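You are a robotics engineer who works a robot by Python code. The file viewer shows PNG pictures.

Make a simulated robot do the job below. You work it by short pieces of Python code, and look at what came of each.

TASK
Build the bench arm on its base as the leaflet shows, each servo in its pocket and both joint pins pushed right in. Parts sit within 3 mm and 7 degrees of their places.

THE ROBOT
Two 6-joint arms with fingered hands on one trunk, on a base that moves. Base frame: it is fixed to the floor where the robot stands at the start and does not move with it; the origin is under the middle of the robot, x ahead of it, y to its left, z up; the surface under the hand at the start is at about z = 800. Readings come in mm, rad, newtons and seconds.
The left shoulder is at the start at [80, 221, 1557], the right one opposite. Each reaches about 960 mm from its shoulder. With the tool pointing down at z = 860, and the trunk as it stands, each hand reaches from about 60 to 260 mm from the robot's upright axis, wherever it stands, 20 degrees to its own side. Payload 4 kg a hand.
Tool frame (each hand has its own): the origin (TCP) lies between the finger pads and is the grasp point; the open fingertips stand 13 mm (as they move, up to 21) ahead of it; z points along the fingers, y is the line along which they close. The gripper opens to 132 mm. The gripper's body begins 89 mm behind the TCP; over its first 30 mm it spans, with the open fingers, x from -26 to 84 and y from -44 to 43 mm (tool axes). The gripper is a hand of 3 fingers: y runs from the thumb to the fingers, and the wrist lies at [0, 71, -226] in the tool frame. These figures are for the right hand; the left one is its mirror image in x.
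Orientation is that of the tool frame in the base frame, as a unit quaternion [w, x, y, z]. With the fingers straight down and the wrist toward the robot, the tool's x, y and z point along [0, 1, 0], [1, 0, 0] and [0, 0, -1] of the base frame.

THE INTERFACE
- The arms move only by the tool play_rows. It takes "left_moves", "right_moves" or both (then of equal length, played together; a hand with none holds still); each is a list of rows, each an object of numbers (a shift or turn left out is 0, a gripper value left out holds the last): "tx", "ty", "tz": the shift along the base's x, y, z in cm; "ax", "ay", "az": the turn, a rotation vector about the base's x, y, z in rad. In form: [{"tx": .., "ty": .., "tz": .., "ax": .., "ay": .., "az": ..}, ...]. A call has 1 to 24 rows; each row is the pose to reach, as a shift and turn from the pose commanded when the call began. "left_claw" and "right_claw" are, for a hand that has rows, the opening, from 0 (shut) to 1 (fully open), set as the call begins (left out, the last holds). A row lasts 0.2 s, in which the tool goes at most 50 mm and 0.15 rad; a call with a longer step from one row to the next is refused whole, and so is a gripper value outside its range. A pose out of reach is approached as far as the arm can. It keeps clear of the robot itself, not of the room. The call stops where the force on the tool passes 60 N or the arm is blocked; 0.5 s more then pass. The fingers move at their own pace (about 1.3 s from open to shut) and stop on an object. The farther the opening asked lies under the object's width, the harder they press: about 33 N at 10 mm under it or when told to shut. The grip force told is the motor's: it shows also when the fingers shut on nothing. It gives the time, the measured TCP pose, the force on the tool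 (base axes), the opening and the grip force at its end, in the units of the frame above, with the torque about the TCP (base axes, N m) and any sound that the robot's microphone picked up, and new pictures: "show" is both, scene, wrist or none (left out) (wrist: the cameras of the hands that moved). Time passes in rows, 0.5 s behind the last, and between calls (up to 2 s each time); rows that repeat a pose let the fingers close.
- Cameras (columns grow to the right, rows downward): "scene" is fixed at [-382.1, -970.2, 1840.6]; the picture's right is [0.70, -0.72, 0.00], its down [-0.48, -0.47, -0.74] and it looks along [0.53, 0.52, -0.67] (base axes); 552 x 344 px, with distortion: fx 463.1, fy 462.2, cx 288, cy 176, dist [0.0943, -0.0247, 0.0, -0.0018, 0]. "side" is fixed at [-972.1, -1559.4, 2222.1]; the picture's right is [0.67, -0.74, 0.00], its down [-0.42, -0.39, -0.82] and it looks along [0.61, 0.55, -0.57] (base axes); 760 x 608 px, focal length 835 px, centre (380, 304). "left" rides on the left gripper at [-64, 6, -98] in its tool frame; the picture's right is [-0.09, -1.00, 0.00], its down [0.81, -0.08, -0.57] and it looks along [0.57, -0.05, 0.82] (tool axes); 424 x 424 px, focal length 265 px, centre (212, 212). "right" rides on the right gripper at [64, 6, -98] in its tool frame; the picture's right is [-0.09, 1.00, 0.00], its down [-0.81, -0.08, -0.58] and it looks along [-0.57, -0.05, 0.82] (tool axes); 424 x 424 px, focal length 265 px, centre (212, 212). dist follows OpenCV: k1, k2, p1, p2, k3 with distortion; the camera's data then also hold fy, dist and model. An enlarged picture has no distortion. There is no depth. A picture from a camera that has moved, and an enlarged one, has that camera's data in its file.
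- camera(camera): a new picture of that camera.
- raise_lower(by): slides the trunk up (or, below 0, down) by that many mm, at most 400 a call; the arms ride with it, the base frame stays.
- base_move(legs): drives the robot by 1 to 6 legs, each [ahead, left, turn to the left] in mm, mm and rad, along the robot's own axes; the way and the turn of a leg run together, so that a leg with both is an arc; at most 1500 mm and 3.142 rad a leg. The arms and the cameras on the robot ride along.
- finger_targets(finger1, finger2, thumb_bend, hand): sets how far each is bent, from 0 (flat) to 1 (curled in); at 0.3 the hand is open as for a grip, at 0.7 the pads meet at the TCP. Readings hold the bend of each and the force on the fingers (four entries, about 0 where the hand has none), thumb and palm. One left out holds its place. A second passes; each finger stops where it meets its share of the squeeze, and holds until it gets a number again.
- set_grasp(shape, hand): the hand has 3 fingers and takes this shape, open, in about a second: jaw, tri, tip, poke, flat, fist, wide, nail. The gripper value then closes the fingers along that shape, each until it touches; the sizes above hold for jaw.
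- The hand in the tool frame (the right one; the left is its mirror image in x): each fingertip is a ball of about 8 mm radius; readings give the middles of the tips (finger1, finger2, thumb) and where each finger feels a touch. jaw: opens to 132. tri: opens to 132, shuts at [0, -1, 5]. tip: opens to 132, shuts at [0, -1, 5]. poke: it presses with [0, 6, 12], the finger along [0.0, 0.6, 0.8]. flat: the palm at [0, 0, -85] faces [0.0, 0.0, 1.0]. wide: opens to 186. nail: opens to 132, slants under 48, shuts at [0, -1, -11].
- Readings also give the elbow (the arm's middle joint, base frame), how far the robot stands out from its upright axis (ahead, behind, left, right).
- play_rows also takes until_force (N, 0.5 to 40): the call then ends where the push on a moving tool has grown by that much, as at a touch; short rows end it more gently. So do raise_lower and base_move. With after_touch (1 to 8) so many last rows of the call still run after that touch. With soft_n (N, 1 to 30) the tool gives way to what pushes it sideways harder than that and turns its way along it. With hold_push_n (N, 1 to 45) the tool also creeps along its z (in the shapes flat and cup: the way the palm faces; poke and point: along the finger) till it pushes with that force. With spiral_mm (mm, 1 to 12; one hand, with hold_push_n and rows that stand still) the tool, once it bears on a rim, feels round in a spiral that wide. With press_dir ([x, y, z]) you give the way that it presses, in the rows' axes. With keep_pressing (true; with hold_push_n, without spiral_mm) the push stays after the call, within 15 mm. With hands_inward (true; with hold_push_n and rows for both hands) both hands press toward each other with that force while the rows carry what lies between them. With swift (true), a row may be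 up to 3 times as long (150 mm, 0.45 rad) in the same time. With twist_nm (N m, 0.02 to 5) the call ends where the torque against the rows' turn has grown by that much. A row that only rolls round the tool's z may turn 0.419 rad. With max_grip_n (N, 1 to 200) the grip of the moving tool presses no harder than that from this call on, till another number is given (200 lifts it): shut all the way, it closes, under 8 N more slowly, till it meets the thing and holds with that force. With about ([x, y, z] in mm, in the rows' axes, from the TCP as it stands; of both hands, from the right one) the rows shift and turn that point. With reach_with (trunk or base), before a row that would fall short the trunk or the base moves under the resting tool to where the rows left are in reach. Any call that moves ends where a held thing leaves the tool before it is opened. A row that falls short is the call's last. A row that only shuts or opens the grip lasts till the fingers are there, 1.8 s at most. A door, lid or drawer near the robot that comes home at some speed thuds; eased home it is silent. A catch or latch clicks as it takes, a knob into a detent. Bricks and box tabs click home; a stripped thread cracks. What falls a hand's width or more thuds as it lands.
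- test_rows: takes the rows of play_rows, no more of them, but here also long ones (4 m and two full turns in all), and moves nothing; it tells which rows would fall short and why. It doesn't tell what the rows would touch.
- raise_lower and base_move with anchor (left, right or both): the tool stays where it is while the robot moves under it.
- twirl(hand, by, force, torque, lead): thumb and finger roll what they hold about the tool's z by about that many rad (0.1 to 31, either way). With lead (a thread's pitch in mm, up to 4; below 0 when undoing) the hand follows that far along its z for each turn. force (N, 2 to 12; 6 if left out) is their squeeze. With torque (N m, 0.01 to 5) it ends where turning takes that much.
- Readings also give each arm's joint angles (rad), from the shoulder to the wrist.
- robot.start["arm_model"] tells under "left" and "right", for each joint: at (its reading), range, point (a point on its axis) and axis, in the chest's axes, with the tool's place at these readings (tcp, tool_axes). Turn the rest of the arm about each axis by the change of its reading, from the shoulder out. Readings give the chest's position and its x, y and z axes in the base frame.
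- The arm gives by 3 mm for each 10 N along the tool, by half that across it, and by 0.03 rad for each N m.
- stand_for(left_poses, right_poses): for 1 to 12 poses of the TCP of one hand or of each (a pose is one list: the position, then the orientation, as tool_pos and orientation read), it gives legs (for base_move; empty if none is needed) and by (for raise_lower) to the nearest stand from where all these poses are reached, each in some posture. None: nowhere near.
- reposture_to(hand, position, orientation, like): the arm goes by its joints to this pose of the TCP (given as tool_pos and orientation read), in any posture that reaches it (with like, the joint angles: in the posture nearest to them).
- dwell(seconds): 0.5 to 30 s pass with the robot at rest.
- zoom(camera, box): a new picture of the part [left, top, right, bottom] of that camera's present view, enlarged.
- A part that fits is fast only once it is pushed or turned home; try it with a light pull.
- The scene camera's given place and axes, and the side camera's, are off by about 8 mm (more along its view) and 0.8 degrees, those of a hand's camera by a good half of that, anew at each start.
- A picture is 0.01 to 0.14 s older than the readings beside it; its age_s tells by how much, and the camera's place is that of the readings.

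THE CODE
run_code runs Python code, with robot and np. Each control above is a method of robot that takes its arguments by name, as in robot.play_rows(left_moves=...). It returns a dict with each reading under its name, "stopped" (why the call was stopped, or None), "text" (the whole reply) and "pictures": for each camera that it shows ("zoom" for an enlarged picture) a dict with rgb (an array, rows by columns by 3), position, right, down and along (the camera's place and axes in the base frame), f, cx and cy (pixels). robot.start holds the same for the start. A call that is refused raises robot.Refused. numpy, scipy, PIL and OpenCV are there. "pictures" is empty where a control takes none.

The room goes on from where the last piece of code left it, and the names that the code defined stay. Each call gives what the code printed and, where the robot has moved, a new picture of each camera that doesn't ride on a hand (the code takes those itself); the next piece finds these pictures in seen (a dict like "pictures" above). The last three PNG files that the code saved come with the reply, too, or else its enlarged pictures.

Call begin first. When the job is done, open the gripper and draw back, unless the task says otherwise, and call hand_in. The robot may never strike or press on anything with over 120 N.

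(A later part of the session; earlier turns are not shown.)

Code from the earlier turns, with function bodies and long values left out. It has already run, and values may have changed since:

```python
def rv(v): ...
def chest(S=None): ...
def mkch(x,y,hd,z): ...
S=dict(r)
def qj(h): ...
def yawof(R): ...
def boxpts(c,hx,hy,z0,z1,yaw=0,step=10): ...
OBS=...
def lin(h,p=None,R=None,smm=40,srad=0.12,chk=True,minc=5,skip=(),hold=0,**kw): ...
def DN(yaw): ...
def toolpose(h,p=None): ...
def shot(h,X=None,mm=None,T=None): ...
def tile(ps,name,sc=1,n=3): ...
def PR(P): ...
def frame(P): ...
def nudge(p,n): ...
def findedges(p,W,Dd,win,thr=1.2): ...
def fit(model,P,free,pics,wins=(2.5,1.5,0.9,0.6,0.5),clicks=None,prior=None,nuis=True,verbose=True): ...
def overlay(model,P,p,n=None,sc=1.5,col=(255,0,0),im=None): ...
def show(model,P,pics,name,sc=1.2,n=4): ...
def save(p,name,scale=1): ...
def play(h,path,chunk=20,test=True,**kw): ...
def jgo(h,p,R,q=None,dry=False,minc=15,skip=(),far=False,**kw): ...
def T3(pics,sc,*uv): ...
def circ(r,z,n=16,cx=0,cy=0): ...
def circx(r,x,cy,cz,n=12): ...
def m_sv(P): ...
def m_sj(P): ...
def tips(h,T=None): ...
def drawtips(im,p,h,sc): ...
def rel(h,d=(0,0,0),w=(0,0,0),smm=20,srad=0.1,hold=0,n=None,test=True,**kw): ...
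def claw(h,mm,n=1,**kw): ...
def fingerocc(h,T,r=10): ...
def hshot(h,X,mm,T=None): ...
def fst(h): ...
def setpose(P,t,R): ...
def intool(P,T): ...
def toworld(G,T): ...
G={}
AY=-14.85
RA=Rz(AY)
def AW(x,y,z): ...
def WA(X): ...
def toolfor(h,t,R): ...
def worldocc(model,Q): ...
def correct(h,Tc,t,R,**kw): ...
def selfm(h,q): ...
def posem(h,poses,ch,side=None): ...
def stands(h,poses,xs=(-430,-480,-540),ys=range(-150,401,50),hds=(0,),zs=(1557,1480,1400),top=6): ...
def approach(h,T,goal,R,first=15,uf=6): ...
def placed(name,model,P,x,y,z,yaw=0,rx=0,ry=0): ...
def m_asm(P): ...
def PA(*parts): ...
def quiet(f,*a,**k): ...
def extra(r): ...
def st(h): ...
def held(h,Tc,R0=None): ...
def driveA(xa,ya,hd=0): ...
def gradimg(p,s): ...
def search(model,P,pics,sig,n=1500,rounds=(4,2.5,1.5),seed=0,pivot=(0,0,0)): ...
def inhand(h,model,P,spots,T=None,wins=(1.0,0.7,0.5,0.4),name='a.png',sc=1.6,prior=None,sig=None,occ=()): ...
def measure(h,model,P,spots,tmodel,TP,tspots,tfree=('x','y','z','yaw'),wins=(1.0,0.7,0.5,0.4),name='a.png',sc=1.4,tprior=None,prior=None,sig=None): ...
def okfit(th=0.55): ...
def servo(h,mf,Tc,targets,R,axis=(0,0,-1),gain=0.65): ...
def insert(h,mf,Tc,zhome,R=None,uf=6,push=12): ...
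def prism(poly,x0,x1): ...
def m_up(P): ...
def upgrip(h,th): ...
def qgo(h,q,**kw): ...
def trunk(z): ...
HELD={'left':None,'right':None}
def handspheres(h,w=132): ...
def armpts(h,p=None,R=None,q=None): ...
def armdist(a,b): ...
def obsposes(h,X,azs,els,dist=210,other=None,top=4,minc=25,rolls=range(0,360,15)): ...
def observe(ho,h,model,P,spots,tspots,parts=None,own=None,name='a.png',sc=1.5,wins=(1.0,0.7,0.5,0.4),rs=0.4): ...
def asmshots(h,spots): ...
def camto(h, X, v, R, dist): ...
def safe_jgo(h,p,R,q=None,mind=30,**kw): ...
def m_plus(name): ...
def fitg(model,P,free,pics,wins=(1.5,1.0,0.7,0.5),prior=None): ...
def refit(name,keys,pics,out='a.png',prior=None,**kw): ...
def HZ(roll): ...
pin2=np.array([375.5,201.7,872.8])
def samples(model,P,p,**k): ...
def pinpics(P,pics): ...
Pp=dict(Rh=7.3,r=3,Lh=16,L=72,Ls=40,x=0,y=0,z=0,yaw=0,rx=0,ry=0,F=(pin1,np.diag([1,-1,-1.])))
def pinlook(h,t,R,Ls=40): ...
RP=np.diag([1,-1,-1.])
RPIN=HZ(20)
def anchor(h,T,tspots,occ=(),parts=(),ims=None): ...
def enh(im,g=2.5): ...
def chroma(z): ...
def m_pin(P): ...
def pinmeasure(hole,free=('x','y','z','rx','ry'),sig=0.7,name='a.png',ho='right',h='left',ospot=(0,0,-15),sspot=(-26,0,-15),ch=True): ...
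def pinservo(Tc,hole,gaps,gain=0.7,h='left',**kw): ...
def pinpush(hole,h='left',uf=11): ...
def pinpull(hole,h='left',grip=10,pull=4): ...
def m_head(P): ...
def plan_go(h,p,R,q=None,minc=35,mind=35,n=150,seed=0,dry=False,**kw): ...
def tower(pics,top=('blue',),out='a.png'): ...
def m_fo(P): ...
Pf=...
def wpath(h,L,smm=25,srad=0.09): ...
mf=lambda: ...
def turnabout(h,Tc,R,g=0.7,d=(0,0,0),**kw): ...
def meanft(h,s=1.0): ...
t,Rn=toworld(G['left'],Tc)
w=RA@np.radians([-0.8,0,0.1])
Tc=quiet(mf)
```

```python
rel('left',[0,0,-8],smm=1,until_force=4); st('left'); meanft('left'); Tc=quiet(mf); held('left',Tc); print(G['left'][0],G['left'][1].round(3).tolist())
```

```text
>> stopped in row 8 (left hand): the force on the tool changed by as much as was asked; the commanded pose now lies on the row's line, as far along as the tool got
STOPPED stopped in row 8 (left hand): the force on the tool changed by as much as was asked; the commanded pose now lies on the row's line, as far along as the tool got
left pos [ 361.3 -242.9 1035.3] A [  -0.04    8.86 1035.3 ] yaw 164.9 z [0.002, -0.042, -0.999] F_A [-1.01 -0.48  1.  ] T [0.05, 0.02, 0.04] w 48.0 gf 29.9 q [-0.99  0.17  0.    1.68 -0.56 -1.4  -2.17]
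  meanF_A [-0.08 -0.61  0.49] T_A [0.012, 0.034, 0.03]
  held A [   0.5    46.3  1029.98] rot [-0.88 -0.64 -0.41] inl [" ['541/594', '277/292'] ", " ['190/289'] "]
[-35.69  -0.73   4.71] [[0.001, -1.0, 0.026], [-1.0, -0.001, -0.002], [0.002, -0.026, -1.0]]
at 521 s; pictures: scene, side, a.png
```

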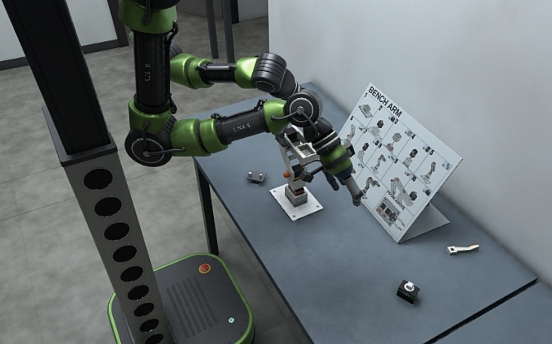

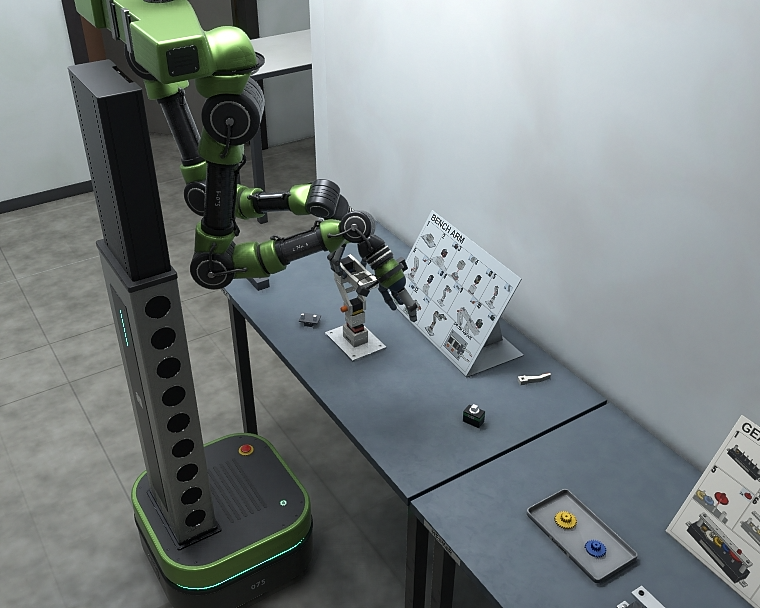

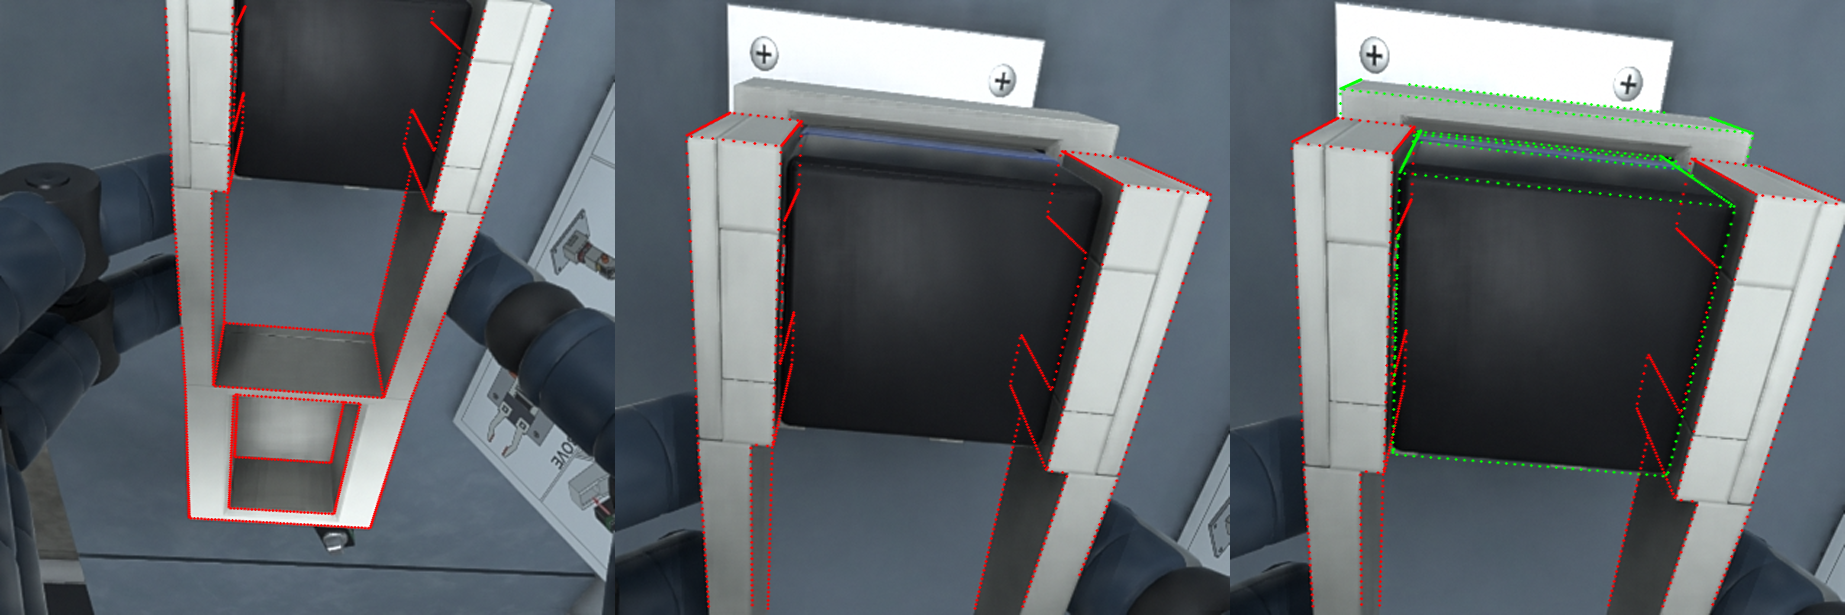

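```python
rel('left',[0,0,-4],smm=0.8,until_force=6); st('left'); meanft('left'); Tc=quiet(mf); held('left',Tc)
F,_=meanft('left')
if F[2]>1.5: rel('left',[0,0,0.3*(F[2]-0.5)],hold=2); meanft('left')
claw('left',0,2,max_grip_n=8); claw('left',70,3); HELD['left']=None; st('left')
Tc=quiet(mf); held('left',Tc)
```

```text
>> stopped in row 5 (left hand): the force on the tool changed by as much as was asked; the commanded pose now lies on the row's line, as far along as the tool got
STOPPED stopped in row 5 (left hand): the force on the tool changed by as much as was asked; the commanded pose now lies on the row's line, as far along as the tool got
left pos [ 361.3 -241.7 1035.6] A [  -0.35   10.02 1035.6 ] yaw 164.9 z [0.0, -0.043, -0.999] F_A [-0.84 -0.74  1.2 ] T [0.07, 0.09, 0.01] w 48.0 gf 30.1 q [-0.98  0.17  0.    1.68 -0.56 -1.4  -2.17]
  meanF_A [-0.2  -1.26  1.32] T_A [-0.003, 0.051, 0.07]
  held A [   0.6    46.39 1029.61] rot [-0.71 -0.53 -0.49] inl [" ['542/586', '278/284'] ", " ['201/286'] "]
  meanF_A [-0.31 -1.46  1.8 ] T_A [0.007, 0.053, 0.02]
  meanF_A [-0.21 -1.    1.88] T_A [0.04, 0.083, 0.02]
left pos [ 362.8 -241.  1035.4] A [   0.92   11.09 1035.4 ] yaw 164.9 z [0.001, -0.044, -0.999] F_A [-0.02 -0.32 -0.3 ] T [0.01, 0.02, 0.01] w 69.2 gf 0.0 q [-0.99  0.16  0.    1.68 -0.56 -1.4  -2.17]
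  held A [   0.6    46.03 1029.99] rot [-0.26 -0.39 -0.37] inl [" ['552/624', '285/302'] ", " ['264/289'] "]
at 529 s; pictures: scene, side, a.png
```

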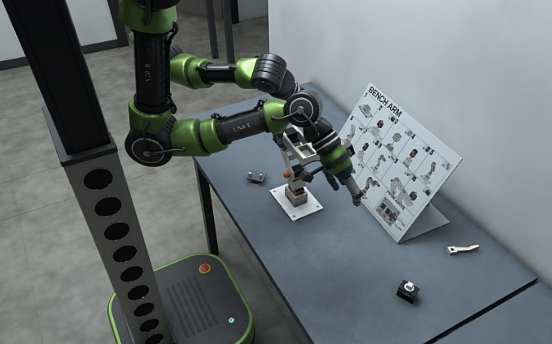

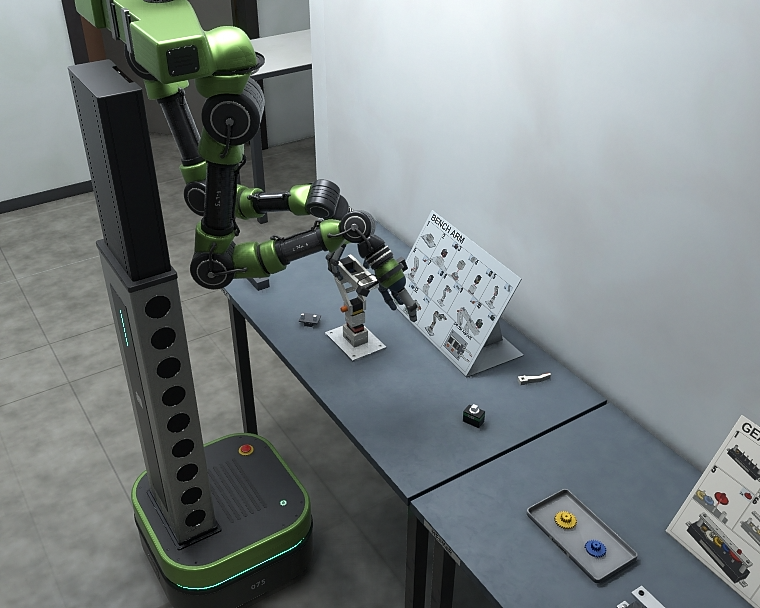

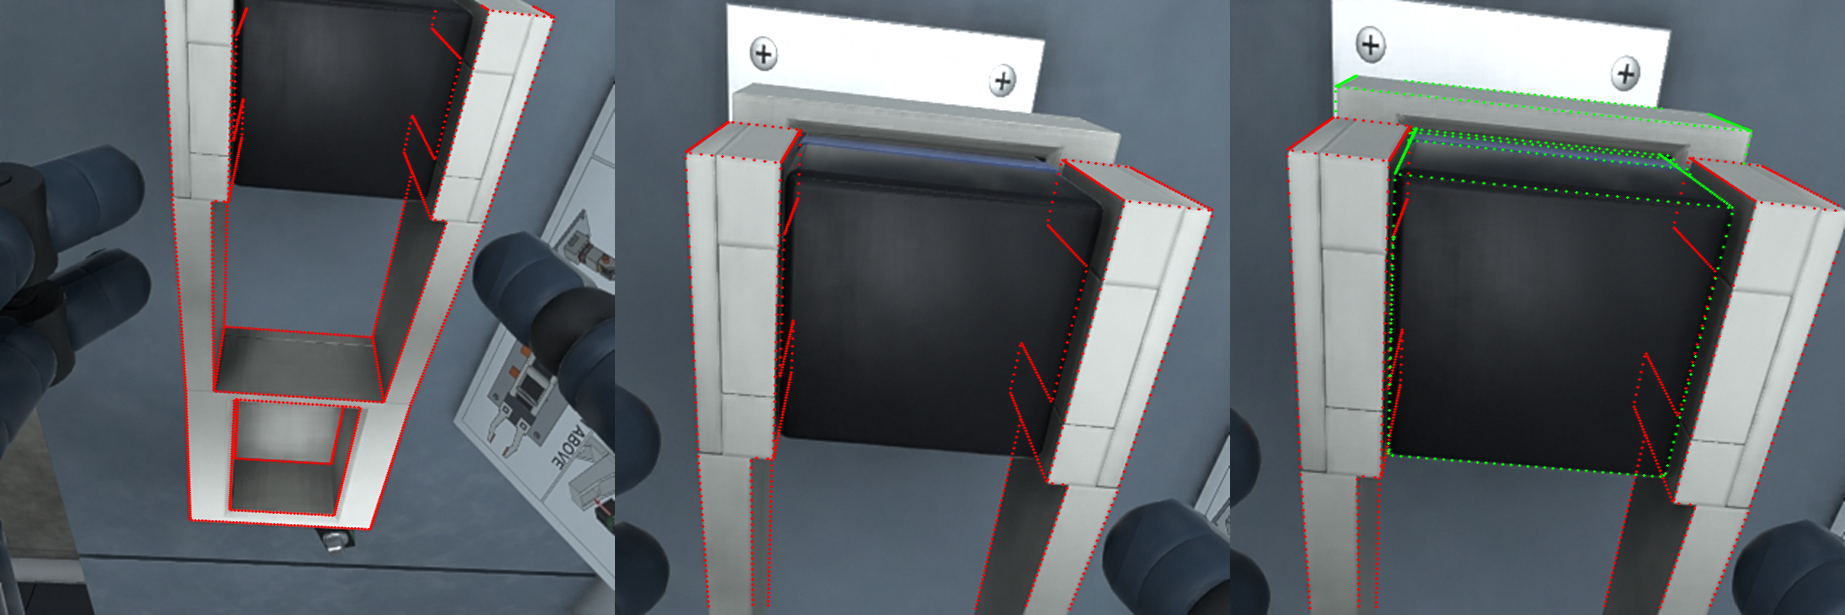

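```python
claw('left',85); rel('left',[0,0,75],smm=15,hold=2); st('left')
placed('fore',m_fo,Pf,0.5,46.0,1030.0,yaw=-0.3,rx=-0.2,ry=-0.3)
OBS['asm']=np.vstack([OBS['asm'],boxpts(AW(0.3,-7.5,0),27,70,1015,1046,yaw=AY)])
LF=asmshots('left',[((0,-10,1030),150),((0,46,1030),75)])
print(yawof(RP), RPIN@np.eye(3), pin2, WA(np.array(pin2)))
Rpk=DN(-135)
stands('left',[(np.array(pin2)+[0,0,-2.5],Rpk),(np.array(pin2)+[0,0,70],Rpk)],xs=(-400,-450,-500,-560),ys=range(-150,401,50))
ins=[(AW(x,46,1030),HZ(20)) for x in(-130,-38)]
stands('left',ins,xs=(-450,-500,-560,-620),ys=range(-200,301,50),zs=(1570,1480,1400),top=12)
stands('left',ins+[(np.array(pin2)+[0,0,-2.5],Rpk),(np.array(pin2)+[0,0,70],Rpk)],xs=(-450,-500,-560,-620),ys=range(-200,301,50),zs=(1570,1480,1400),top=12)
```

```text
left pos [ 361.4 -242.7 1109.3] A [   0.      9.08 1109.3 ] yaw 164.8 z [0.002, -0.046, -0.999] F_A [-0.74  0.84  1.2 ] T [0.01, 0.0, -0.01] w 83.4 gf 0.0 q [-0.99  0.22  0.    1.83 -0.56 -1.57 -2.28]
-90.0 [[ 0.24 -0.09  0.97]
 [ 0.91 -0.33 -0.26]
 [ 0.34  0.94  0.  ]] [375.5 201.7 872.8] [-100.26  442.25  872.8 ]
left [(0.81, -560, 100, 0, 1557), (0.73, -560, 150, 0, 1557), (0.69, -500, 100, 0, 1557), (0.69, -560, 50, 0, 1557), (0.68, -500, 150, 0, 1557), (0.64, -500, 200, 0, 1557)] | now 0.43
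left [(0.82, -620, 50, 0, 1570), (0.79, -560, 0, 0, 1570), (0.76, -620, 100, 0, 1570), (0.74, -620, 0, 0, 1570), (0.7, -560, 50, 0, 1570), (0.7, -560, -50, 0, 1570), (0.67, -620, 50, 0, 1480), (0.66, -620, 150, 0, 1570), (0.64, -560, 100, 0, 1570), (0.64, -620, -50, 0, 1570), (0.63, -620, 0, 0, 1480), (0.62, -500, -50, 0, 1570)] | now 0.20
left [(0.41, -620, 0, 0, 1400), (0.37, -620, -100, 0, 1480), (0.34, -620, -50, 0, 1400), (0.29, -620, -150, 0, 1480), (0.28, -620, -100, 0, 1400), (0.28, -620, -150, 0, 1570), (0.23, -620, -150, 0, 1400), (0.23, -620, -200, 0, 1480), (0.2, -560, -100, 0, 1400), (0.19, -560, -150, 0, 1480), (0.19, -560, -200, 0, 1570), (0.17, -620, -200, 0, 1400)] | now -9.00
at 531 s; pictures: scene, side, 1527_zoom.png, 1529_zoom.png
```

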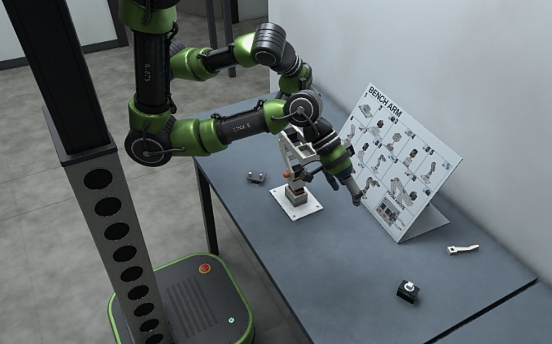

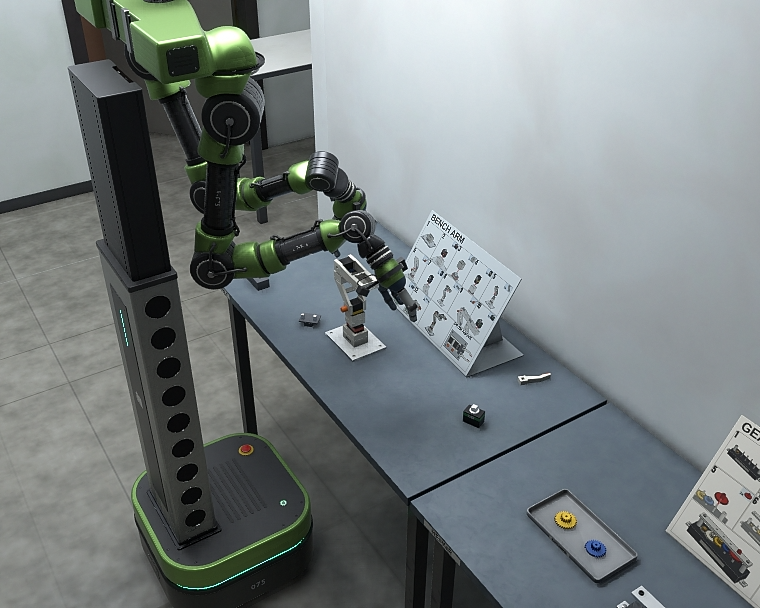

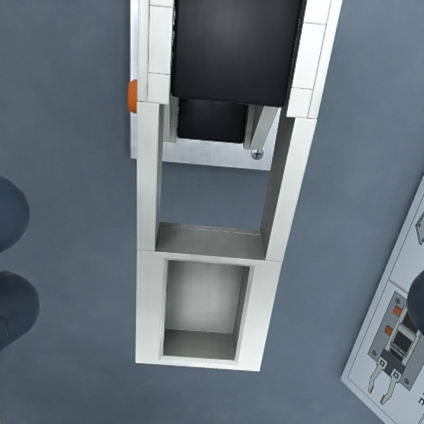

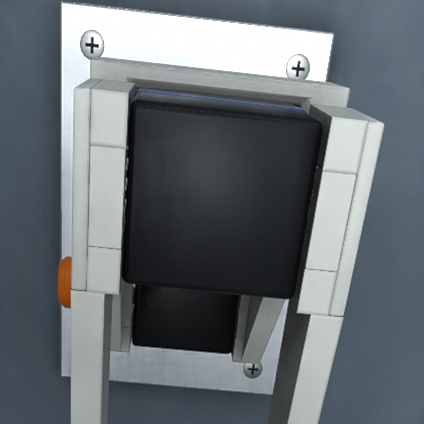

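```python
def atstand(xa,ya,z):
    o=AW(xa,ya,0); return mkch(o[0],o[1],AY,z)
class Fake:
    def __init__(s,ch): s.ch=ch
    def __enter__(s): s.o=(S['chest position'],S['chest axes']); S['chest position']=list(s.ch[0]); S['chest axes']=s.ch[1].T.tolist()
    def __exit__(s,*a): S['chest position'],S['chest axes']=s.o
for xa,ya,z in[(-540,0,1570),(-540,50,1570),(-560,-40,1570)]:
    ch=atstand(xa,ya,z); print('---',xa,ya,z)
    m,Qs=posem('left',ins,ch); print(m,Qs)
    for yw in(-135,-90,-45,0,45):
        print(yw,posem('left',[(np.array(pin2)+[0,0,-2.5],DN(yw)),(np.array(pin2)+[0,0,70],DN(yw))],ch))
    with Fake(ch):
        oth=[armpts('left',p,R,q) for (p,R),q in zip(ins,Qs)]
        ob=obsposes('right',AW(-45,46,1030),azs=(60,70,80,90),els=(10,20,30,45),dist=200,other=oth,top=5)
```

```text
--- -540 0 1570
0.7318288986235375 [array([-1.08, -0.38,  0.  ,  1.73, -0.95, -1.28,  1.18]), array([-0.79, -0.24,  0.  ,  1.62, -0.93, -1.06,  0.97])]
-135 (np.float64(0.5590778579502604), [array([ 0.46, -0.02,  0.  ,  1.4 , -0.5 , -0.84, -2.32]), array([ 0.46, -0.05,  0.  ,  1.66, -0.43, -1.03, -2.44])])
-90 (np.float64(0.5046912320906902), [array([ 0.39,  0.11,  0.  ,  1.25, -0.72, -1.33, -1.53]), array([ 0.39,  0.07,  0.  ,  1.52, -0.7 , -1.5 , -1.68])])
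-45 (np.float64(0.06626210935990162), [array([ 0.42,  0.28,  0.  ,  1.03, -0.56, -1.74, -0.91]), array([ 0.42,  0.22,  0.  ,  1.33, -0.59, -1.94, -1.05])])
0 (np.float64(-0.1804525292193162), [array([ 0.51,  0.39,  0.  ,  0.86, -0.17, -1.93, -0.26]), array([ 0.51,  0.31,  0.  ,  1.2 , -0.2 , -2.19, -0.31])])
45 (np.float64(-0.14192755165264082), [array([ 0.62,  0.37,  0.  ,  0.89,  0.29, -1.9 ,  0.43]), array([ 0.62,  0.3 ,  0.  ,  1.22,  0.32, -2.15,  0.51])])
az 90 el 10 roll 75 m 0.55 cl 34 arm 32 [-0.03 -0.24  0.    1.71 -1.47  0.7  -1.23] [ -42.63  -36.11 1041.54]
az 90 el 20 roll 90 m 0.49 cl 38 arm 27 [-0.12 -0.24  0.    1.87 -2.01  0.64 -0.76] [ -42.94  -32.94 1055.41]
az 90 el 10 roll 60 m 0.71 cl 47 arm 28 [-0.01 -0.24  0.    1.6  -1.15  0.86 -1.7 ] [ -41.96  -35.99 1042.24]
az 80 el 10 roll 30 m 0.65 cl 48 arm 26 [-0.09 -0.29  0.    1.5  -0.74  0.99 -2.35] [ -55.67  -35.17 1043.37]
az 90 el 10 roll 45 m 0.90 cl 38 arm 26 [ 0.01 -0.2   0.    1.46 -0.97  1.1  -2.04] [ -41.5   -35.84 1043.09]
--- -540 50 1570
0.6465990768749588 [array([-1.17, -0.26,  0.  ,  1.64, -0.94, -1.36,  1.21]), array([-0.9 , -0.14,  0.  ,  1.53, -0.93, -1.15,  1.03])]
-135 (np.float64(0.6924802444438352), [array([ 0.33, -0.07,  0.  ,  1.46, -0.57, -0.91, -2.18]), array([ 0.33, -0.1 ,  0.  ,  1.71, -0.5 , -1.09, -2.31])])
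-90 (np.float64(0.42283982844022017), [array([ 0.27,  0.07,  0.  ,  1.31, -0.71, -1.42, -1.45]), array([ 0.27,  0.03,  0.  ,  1.57, -0.7 , -1.58, -1.59])])
-45 (np.float64(-0.004128167257233972), [array([ 0.31,  0.22,  0.  ,  1.11, -0.52, -1.81, -0.84]), array([ 0.31,  0.17,  0.  ,  1.4 , -0.56, -2.01, -0.97])])
0 (np.float64(-0.22332935152624245), [array([ 0.42,  0.3 ,  0.  ,  0.99, -0.11, -1.99, -0.17]), array([ 0.42,  0.24,  0.  ,  1.3 , -0.13, -2.23, -0.2 ])])
45 (np.float64(-0.1409561286429537), [array([ 0.53,  0.27,  0.  ,  1.04,  0.34, -1.92,  0.53]), array([ 0.53,  0.21,  0.  ,  1.33,  0.39, -2.15,  0.63])])
az 90 el 10 roll 75 m 0.73 cl 34 arm 32 [ 0.14 -0.23  0.    1.7  -1.5   0.88 -1.21] [ -42.63  -36.11 1041.54]
az 90 el 20 roll 90 m 0.64 cl 38 arm 27 [ 0.06 -0.24  0.    1.88 -1.92  0.79 -0.86] [ -42.94  -32.94 1055.41]
az 90 el 10 roll 60 m 0.88 cl 47 arm 28 [ 0.17 -0.23  0.    1.59 -1.23  1.03 -1.62] [ -41.96  -35.99 1042.24]
az 80 el 10 roll 30 m 0.80 cl 48 arm 26 [ 0.12 -0.29  0.    1.5  -0.89  1.14 -2.19] [ -55.67  -35.17 1043.37]
az 90 el 10 roll 45 m 0.76 cl 38 arm 26 [ 0.19 -0.19  0.    1.45 -1.06  1.25 -1.95] [ -41.5   -35.84 1043.09]
--- -560 -40 1570
0.7185145959708357 [array([-0.9 , -0.43,  0.  ,  1.76, -0.96, -1.12,  1.09]), array([-0.63, -0.26,  0.  ,  1.64, -0.9 , -0.93,  0.86])]
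-135 (np.float64(0.49102531090208235), [array([ 0.53,  0.09,  0.  ,  1.28, -0.47, -0.79, -2.39]), array([ 0.53,  0.04,  0.  ,  1.55, -0.39, -0.99, -2.51])])
-90 (np.float64(0.5654476037599052), [array([ 0.45,  0.22,  0.  ,  1.11, -0.73, -1.26, -1.56]), array([ 0.45,  0.17,  0.  ,  1.4 , -0.69, -1.44, -1.71])])
-45 (np.float64(0.134693536938568), [array([ 0.47,  0.41,  0.  ,  0.83, -0.58, -1.65, -0.92]), array([ 0.47,  0.33,  0.  ,  1.18, -0.61, -1.87, -1.07])])
0 (np.float64(-0.10755933081215208), [array([ 0.56,  0.57,  0.  ,  0.55, -0.2 , -1.8 , -0.28]), array([ 0.56,  0.44,  0.  ,  1.01, -0.22, -2.11, -0.35])])
45 (np.float64(-0.09068048805212658), [array([ 0.66,  0.56,  0.  ,  0.58,  0.25, -1.79,  0.36]), array([ 0.66,  0.43,  0.  ,  1.02,  0.28, -2.1 ,  0.45])])
az 90 el 10 roll 75 m 0.43 cl 34 arm 32 [-0.16 -0.18  0.    1.66 -1.45  0.58 -1.24] [ -42.63  -36.11 1041.54]
az 90 el 10 roll 60 m 0.59 cl 47 arm 28 [-0.14 -0.18  0.    1.55 -1.07  0.74 -1.77] [ -41.96  -35.99 1042.24]
az 90 el 20 roll 90 m 0.39 cl 38 arm 27 [-0.23 -0.17  0.    1.81 -2.11  0.54 -0.64] [ -42.94  -32.94 1055.41]
az 80 el 10 roll 30 m 0.53 cl 48 arm 26 [-0.24 -0.23  0.    1.45 -0.62  0.9  -2.47] [ -55.67  -35.17 1043.37]
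az 90 el 10 roll 45 m 0.85 cl 38 arm 26 [-0.12 -0.14  0.    1.41 -0.89  1.   -2.13] [ -41.5   -35.84 1043.09]
at 531 s; pictures: none, as the robot has not moved
```

```python
driveA(-540,167); driveA(-540,30); st('left'); st('right')
claw('left',24)
RP=DN(-120); pz=np.array(pin2)+[0,0,35]
m,Qs=posem('left',[(pz,RP)],chest(),side=-1); print(m,Qs)
plan_go('left',pz,RP,q=Qs[0],minc=20); st('left')
```

```text
robot (array([-119.83,   47.1 ]), np.float64(-15.052103406771815)) [-119.8, 45.7, -0.267] None
A [-539.43  165.87    0.  ]
robot (array([-157.33,  -85.89]), np.float64(-15.135518158239606)) [-151.8, -82.1, -0.264] None
A [-541.59   27.71    0.  ]
left pos [ 189.8 -340.  1111.1] A [-140.93 -128.95 1111.1 ] yaw 164.7 z [0.004, -0.042, -0.999] F_A [0.41 0.01 0.1 ] T [0.01, 0.01, -0.01] w 83.4 gf 0.0 q [-0.99  0.22  0.    1.83 -0.56 -1.57 -2.28]
right pos [  91.8 -604.7 1079.3] A [-167.82 -409.92 1079.3 ] yaw 73.1 z [0.313, -0.148, -0.938] F_A [-0.79 -0.93  1.  ] T [0.04, -0.02, 0.01] w 54.7 gf 0.1 q [ 0.55 -0.31  0.    2.26 -0.51 -1.29 -1.99]
0.8669128853909254 [array([ 0.34, -0.03,  0.  ,  1.54, -0.62, -1.14, -2.01])]
via [-0.54  0.25  0.    1.74 -0.65 -1.39 -2.32]
path n 7 margin 0.48 jump 0.08 qend [-0.54  0.25  0.    1.73 -0.66 -1.38 -2.32] {'table': 294, 'leaf': 259, 'asm': 49, 'pins': 422, 'wall': 310, 'green': 422, 'palm': 269, 'fing2': 528}
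path n 14 margin 0.65 jump 0.07 qend [ 0.35 -0.04  0.    1.54 -0.62 -1.14 -2.01] {'table': 94, 'leaf': 234, 'asm': 34, 'pins': 22, 'wall': 300, 'green': 524, 'palm': 182, 'fing2': 573}
left pos [376.4 201.3 907.6] A [-99.29 442.1  907.6 ] yaw -119.9 z [0.0, 0.008, -1.0] F_A [0.24 0.27 0.1 ] T [0.02, 0.0, -0.01] w 23.1 gf 0.1 q [ 0.34 -0.05  0.    1.56 -0.63 -1.15 -2.02]
at 544 s; pictures: scene, side
```

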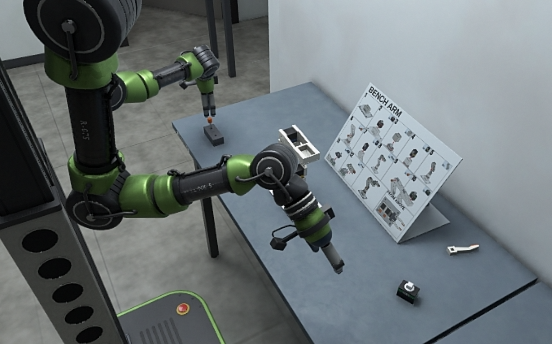

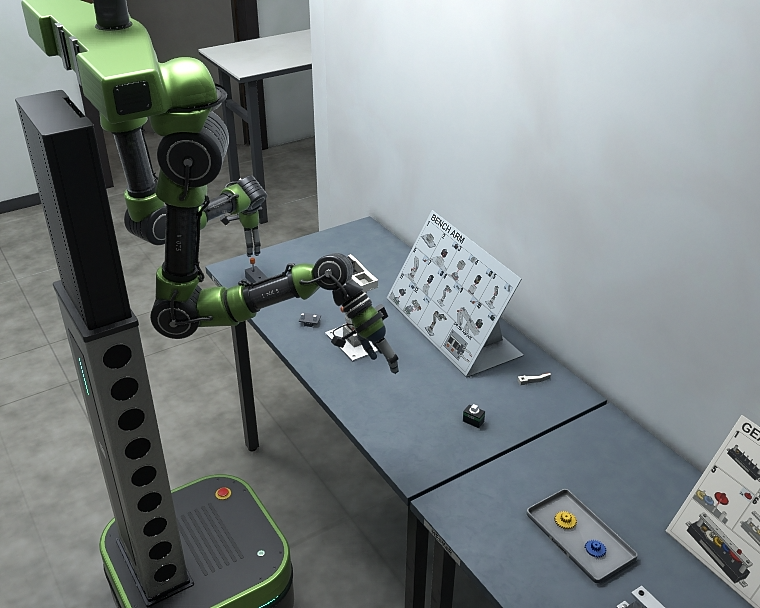

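```python
Q,z=pinlook('left',np.array(pin2)+[0,0,0.7],RP); t,R=frame(Q); print(t); im1=overlay(m_pin,Q,z,None,1.5)
T=z['T']
approach('left',T,t-3*RP[:,1]+[0,0,-2.5],RP,first=18,uf=4)
Q,z=pinlook('left',t,RP); t2,R=frame(Q); T=z['T']; print('pin in tool',T[1].T@(t2-T[0]))
tile([im1,drawtips(overlay(m_pin,Q,z,None,1.5),z,'left',1.5)],'a.png'); fst('left')
```

```text
x=0.27±0.18 y=-0.14±0.08 z=0.05±0.37 | inl ['35/48'] | nuis max 0.0
[375.81 201.69 873.45]
  approach [  1.19   2.78 -37.51] [-0.53 -0.03 -0.12]
left pos [377.4 203.2 871.3] A [-98.81 444.19 871.3 ] yaw -119.8 z [-0.001, -0.004, -1.0] F_A [ 0.44 -0.5  -1.  ] T [0.0, -0.02, -0.01] w 23.1 gf 0.0 q [ 0.35 -0.02  0.    1.43 -0.64 -1.06 -1.96]
x=0.83±0.24 y=-0.52±0.08 z=0.13±0.36 | inl ['41/56'] | nuis max 0.0
pin in tool [ 0.7   1.67 -1.28]
  fingers [0.0, 0.0, 0.0, 0.0, 0.0, 0.0] [[-11.8, 19.9, 5.2], [12.0, 19.8, 5.0], [0.1, -20.9, 3.8]] w 23.1 gf 0.0 F [0.3, -0.6, -1.0]
at 546 s; pictures: scene, side, a.png
```

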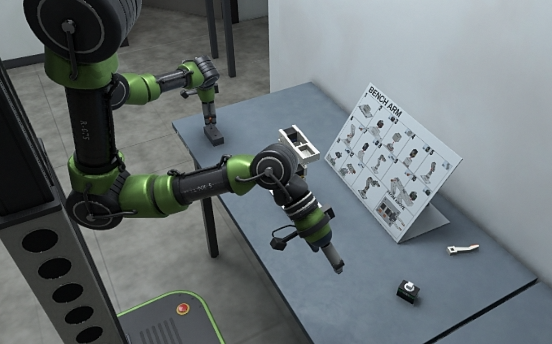

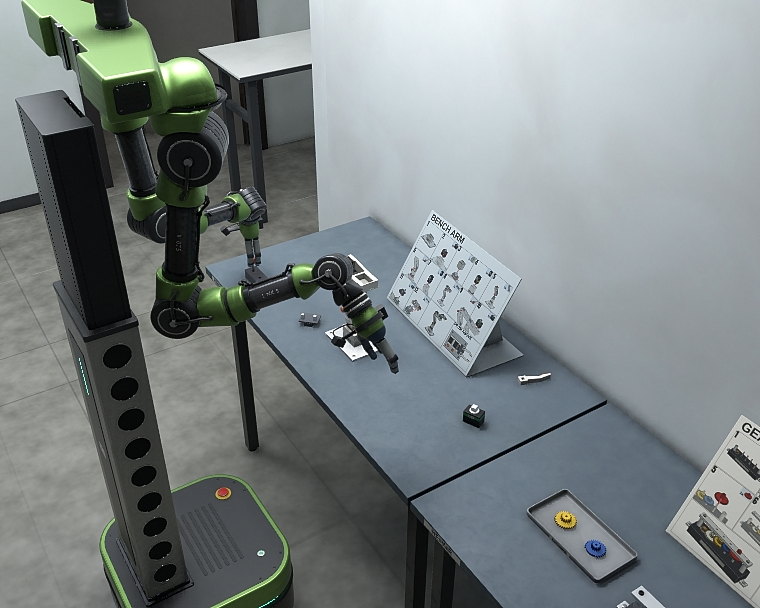

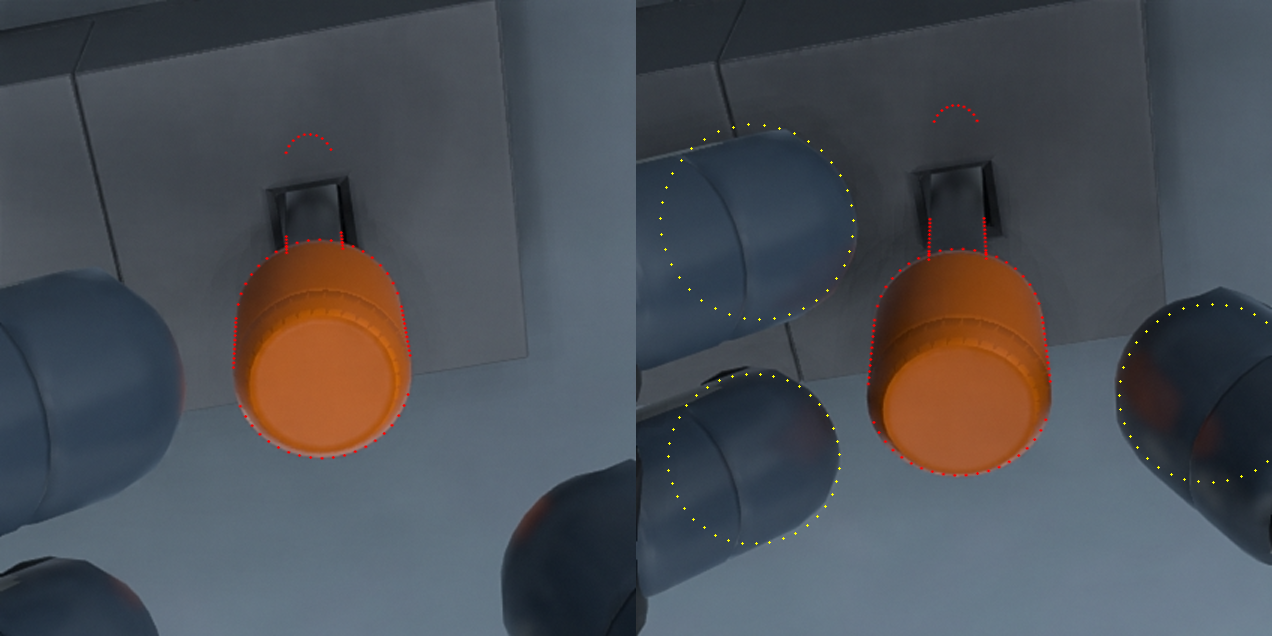

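```python
rel('left',T[1]@[0.4,-1.1,1.1],hold=2)
Q,z=pinlook('left',t,RP); t2,R=frame(Q); T=z['T']; print('pin in tool',T[1].T@(t2-T[0]))
claw('left',0,1,max_grip_n=14); claw('left',0,3); fst('left')
rel('left',[0,0,45],smm=4,until_force=6); st('left'); 
if not S['stopped']: rel('left',[0,0,45],smm=12,hold=2)
fst('left')
G['left']=(np.array([0.7,3.2,-2.6]),np.eye(3)); T=toolpose('left'); t,R=toworld(G['left'],T)
z=hshot('left',t+R@[0,0,25],60,T); Q,pp_=pinpics(dict(Pp,F=(t,R),Ls=999),[z]); Q=search(m_pin,Q,pp_,dict(x=1,y=1,z=1,rx=2,ry=2),n=800,pivot=(0,0,8))
Q=fit(m_pin,Q,['x','y','z','rx','ry'],pp_,wins=(1,.7,.5),nuis=False,prior=dict(x=(0,1),y=(0,1),z=(0,1),rx=(0,3),ry=(0,3))); G['left']=intool(Q,T); print(G['left'])
save(overlay(m_pin,Q,pp_[0],None,1.5),'a.png')
```

```text
x=0.57±0.23 y=-0.18±0.07 z=0.16±0.37 | inl ['40/56'] | nuis max 0.0
pin in tool [ 0.59  2.96 -2.85]
  fingers [6.4, 8.3, 0.0, 0.0, 12.2, 0.0] [[-11.6, 9.0, 4.0], [11.7, 10.5, 4.9], [0.1, -11.2, 2.4]] w 7.5 gf 14.2 F [0.2, 0.1, -0.6]
left pos [377.  204.3 915.4] A [-99.48 445.15 915.4 ] yaw -119.8 z [-0.001, -0.004, -1.0] F_A [ 0.17  0.15 -0.8 ] T [0.02, -0.02, 0.01] w 6.9 gf 14.3 q [ 0.36 -0.05  0.    1.58 -0.6  -1.16 -2.05]
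  fingers [6.5, 8.8, 0.1, 0.0, 12.2, 0.1] [[-11.8, 8.8, 4.9], [12.2, 10.2, 4.7], [0.1, -11.2, 2.4]] w 6.4 gf 14.0 F [1.0, 0.2, 0.1]
x=0.88±0.55 y=-0.21±0.32 z=-0.57±0.79 rx=3.20±0.31 ry=0.02±0.32 | inl ['30/30'] | nuis max 0.0
(array([ 1.58,  2.99, -3.17]), array([[ 1.  ,  0.  ,  0.  ],
       [ 0.  ,  1.  , -0.06],
       [-0.  ,  0.06,  1.  ]]))
at 554 s; pictures: scene, side, a.png
```

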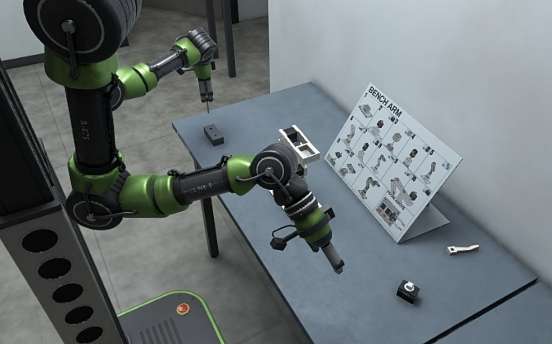

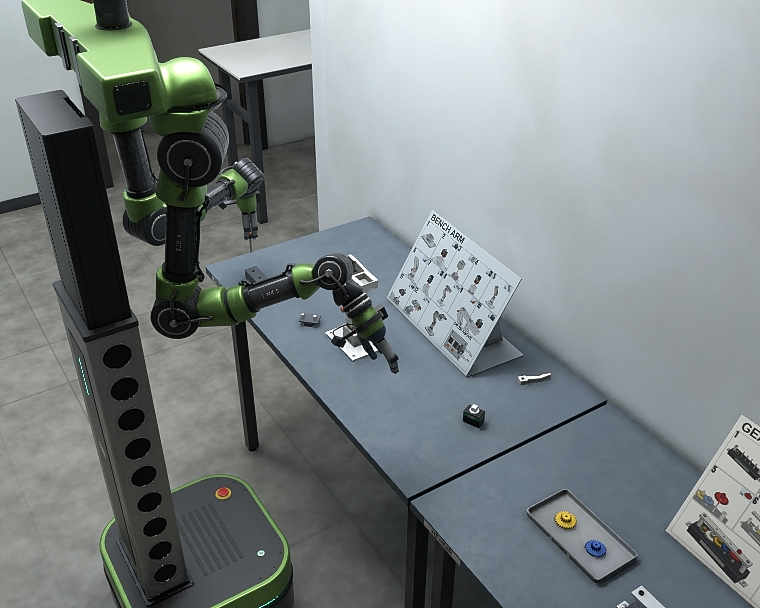

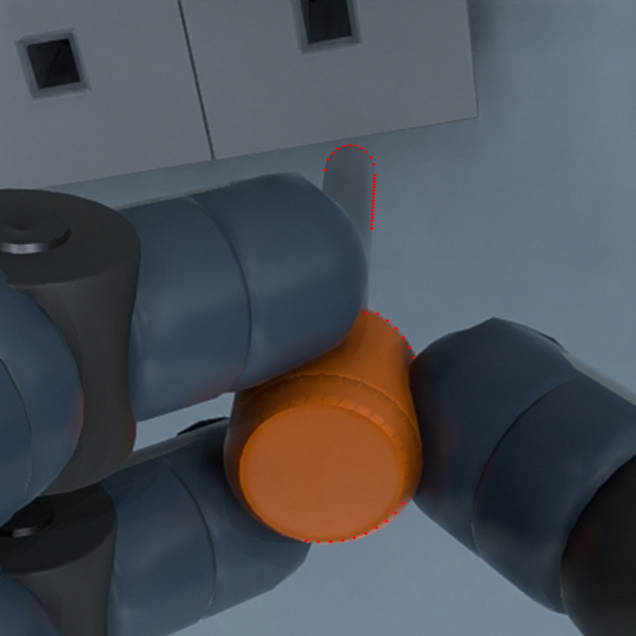

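```python
HELD['left']=np.array([[0,0,z,8.] for z in(10,25,40,55,66)])
H2=np.array([0.5,46.0,1030.0])
def pintool(hole,gap,R0_=None):
    R0_=RPIN if R0_ is None else R0_; a=R0_@G['left'][1][:,2]; Rt=rv(np.cross(a,RA[:,0]))@R0_
    return AW(hole[0]-26.5-gap-Pp['L'],hole[1],hole[2])-Rt@G['left'][0],Rt
pp,Rq=pintool(H2,38); m,Qs=posem('left',[(pp,Rq),(pp+RA@[95,0,0],Rq)],chest(),side=1); print(m,Qs)
rel('left',[0,0,50],smm=20)
plan_go('left',pp,Rq,q=Qs[0],minc=30); st('left'); fst('left')
oth=[armpts('left'),armpts('left',pp+RA@[95,0,0],Rq,Qs[1])]
ob=obsposes('right',AW(-50,46,1030),azs=(70,80,90,100),els=(0,10,20,30,45),dist=235,other=oth,top=10)
```

```text
0.7064993915867315 [array([-1.15, -0.3 ,  0.  ,  1.63, -1.01, -1.3 ,  1.25]), array([-0.86, -0.17,  0.  ,  1.52, -1.  , -1.07,  1.07])]
Traceback (most recent call last):
  File "code137", line 8, in <module>
    plan_go('left',pp,Rq,q=Qs[0],minc=30); st('left'); fst('left')
    ~~~~~~~^^^^^^^^^^^^^^^^^^^^^^^^^^^^^^
  File "code102", line 25, in plan_go
    if via is None: raise Exception('no path')
                    ^^^^^^^^^^^^^^^^^^^^^^^^^^
Exception: no path
at 555 s; pictures: scene, side
```

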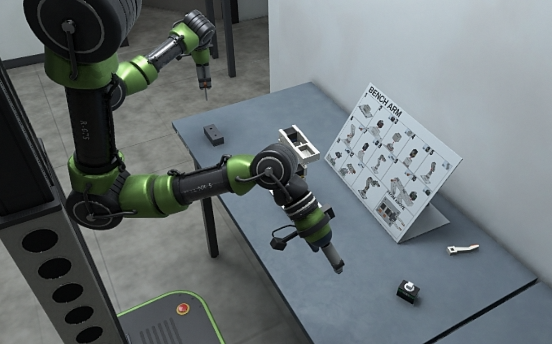

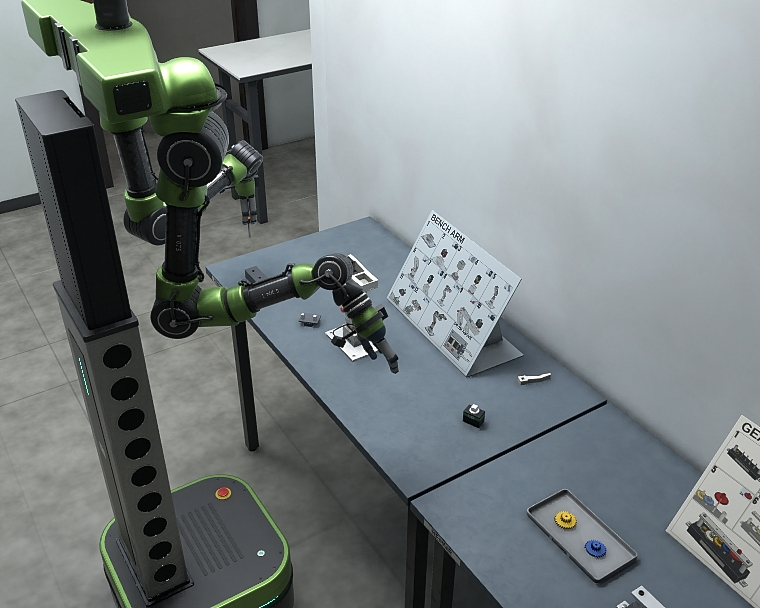

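```python
for xa,ya in[(-160,300),(-140,350),(-160,220),(-120,400)]:
    p1=AW(xa,ya,1030); m,Q1=posem('left',[(p1,Rq)],chest(),side=1); print(xa,ya,m,Q1)
    try: print(plan_go('left',p1,Rq,q=Q1[0],minc=30,dry=True))
    except Exception as e: print(e)
print(qj('left'))
```

```text
-160 300 -9 None
'NoneType' object is not subscriptable
-140 350 -9 None
'NoneType' object is not subscriptable
-160 220 0.4579148592016944 [array([-0.63, -0.69,  0.  ,  1.86, -1.12, -0.79,  1.15])]
None
-120 400 -9 None
'NoneType' object is not subscriptable
[ 0.36 -0.05  0.    1.87 -0.56 -1.4  -2.21]
at 555 s; pictures: none, as the robot has not moved
```

```python
p1=AW(-160,220,1030); m,Q1=posem('left',[(p1,Rq)],chest(),side=1)
plan_go('left',p1,Rq,q=Q1[0],minc=30); fst('left')
lin('left',AW(-160,WA(pp)[1],pp[2]),Rq,smm=30,minc=20); lin('left',pp,Rq,smm=15,minc=15,hold=2); st('left')
oth=[armpts('left'),armpts('left',pp+RA@[95,0,0],Rq,Qs[1])]
ob=obsposes('right',AW(-50,46,1030),azs=(70,80,90,100),els=(0,10,20,30,45),dist=235,other=oth,top=10)
```

```text
path n 21 margin 0.46 jump 0.17 qend [-0.63 -0.69  0.    1.86 -1.12 -0.79  1.15] {'table': 117, 'leaf': 280, 'asm': 149, 'pins': 60, 'wall': 387, 'green': 649, 'palm': 153, 'fing2': 706}
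  fingers [8.1, 11.2, 0.0, 0.0, 12.4, 0.0] [[-12.3, 7.8, 5.1], [12.2, 10.2, 4.7], [0.0, -11.7, 3.1]] w 6.6 gf 13.8 F [0.6, -0.4, -0.2]
left pos [ 244.8 -173.8 1026.4] A [-130.36   45.8  1026.4 ] yaw -113.6 z [0.961, -0.273, 0.05] F_A [-0.3   0.75 -0.8 ] T [0.01, 0.0, 0.01] w 6.6 gf 14.1 q [-1.16 -0.3   0.    1.64 -1.   -1.32  1.26]
az 90 el 30 roll 105 m 0.51 cl 61 arm 56 [-0.02 -0.23  0.    2.05 -2.34  0.86 -0.53] [ -48.14  -57.7  1086.13]
az 80 el 30 roll 75 m 0.45 cl 69 arm 52 [-0.04 -0.4   0.    2.06 -1.89  0.6  -1.16] [ -65.05  -56.19 1086.92]
az 90 el 30 roll 90 m 0.56 cl 54 arm 61 [ 0.04 -0.28  0.    2.01 -1.97  0.84 -1.02] [ -47.36  -57.41 1086.64]
az 80 el 45 roll 165 m 0.44 cl 43 arm 39 [-0.34  0.04  0.    2.07 -0.18 -1.53 -2.56] [ -65.63  -38.51 1110.75]
az 80 el 30 roll 90 m 0.45 cl 68 arm 50 [-0.1  -0.36  0.    2.12 -2.42  0.62 -0.5 ] [ -65.8   -56.4  1086.33]
az 80 el 30 roll 60 m 0.60 cl 52 arm 56 [ 0.04 -0.41  0.    1.97 -1.5   0.78 -1.7 ] [ -64.48  -55.86 1087.64]
az 80 el 45 roll 90 m 0.41 cl 56 arm 50 [-0.17 -0.38  0.    2.15 -2.18  0.66 -1.17] [ -61.37  -37.81 1112.19]
az 70 el 45 roll 60 m 0.47 cl 50 arm 50 [-0.15 -0.47  0.    2.1  -1.69  0.66 -1.91] [ -75.03  -33.69 1113.26]
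az 100 el 30 roll 120 m 0.53 cl 53 arm 60 [ 0.   -0.09  0.    1.96 -2.34  1.07 -0.49] [ -30.61  -56.   1085.93]
az 90 el 20 roll 90 m 0.65 cl 50 arm 55 [ 0.11 -0.25  0.    1.92 -1.94  0.86 -0.83] [ -47.94  -65.83 1067.38]
at 564 s; pictures: scene, side
```

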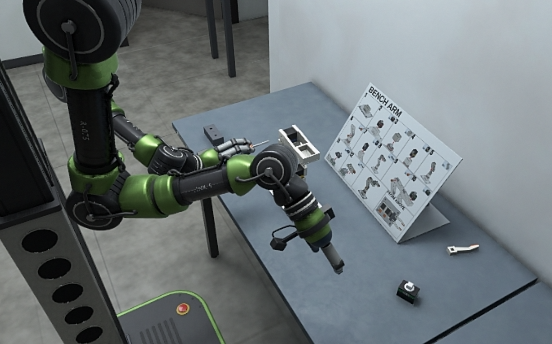

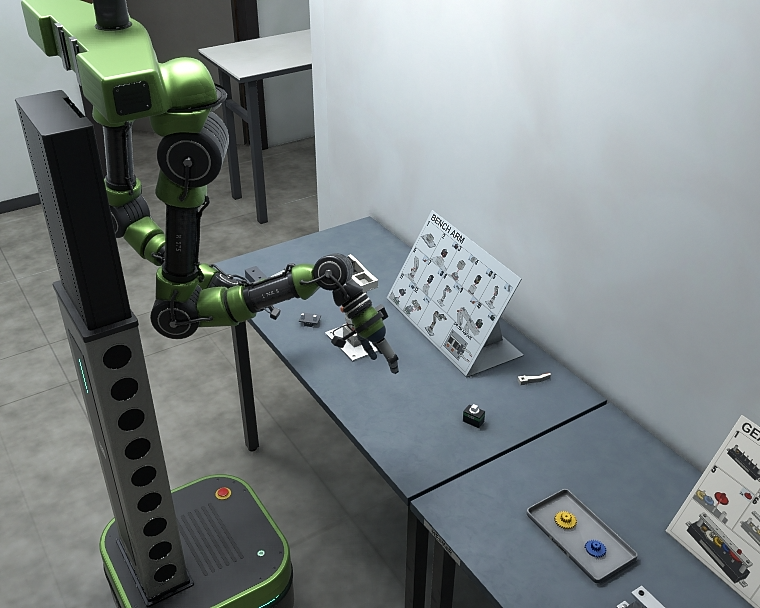

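```python
o=[t for t in ob if t[1]==80 and t[2]==45 and t[3]==165][0]
plan_go('right',o[8],o[9],q=o[7],minc=30); st('right')
tile([shot('left'),shot('right'),hshot('left',AW(-26,46,1030),40)],'b.png',1.45)
Tc=pinmeasure(H2,sig=1.5,ospot=(0,-10,-10),sspot=(-26,-5,-8)); tile(pinmeasure.ims,'c.png')
```

```text
path n 13 margin 0.34 jump 0.08 qend [-0.34  0.04  0.    2.07 -0.18 -1.53 -2.56] {'table': 262, 'leaf': 307, 'asm': 44, 'pins': 476, 'wall': 398, 'green': 269, 'palm': 294, 'fing2': 424}
right pos [ 285.2 -271.4 1110.3] A [ -66.3   -38.19 1110.3 ] yaw 152.4 z [-0.025, 0.208, -0.978] F_A [ 0.55  0.25 -0.1 ] T [-0.01, -0.01, 0.0] w 54.8 gf 0.1 q [-0.35  0.03  0.    2.09 -0.18 -1.55 -2.56]
x=0.98±0.26 y=-0.12±0.07 z=-0.77±0.03 yaw=-0.11±0.09 | inl ['255/355'] | nuis max 0.0
x=0.27±0.06 y=1.13±0.11 z=-2.13±0.14 yaw=-0.00±0.05 | inl ['470/519'] | nuis max 0.0
x=-0.65±0.17 y=-0.48±0.22 z=-0.67±0.12 rx=-0.52±0.23 ry=0.83±0.21 | inl ['32/39', '65/69'] | nuis max 0.0
tip-hole [-66.58   0.83   0.64] head [-136.85   -0.16   -0.16] tilt y 0.81 z 0.66 G [ 0.93  2.54 -3.87] [ 0.85 -2.68 57.23]
at 568 s; pictures: scene, side, b.png, a.png, c.png
```

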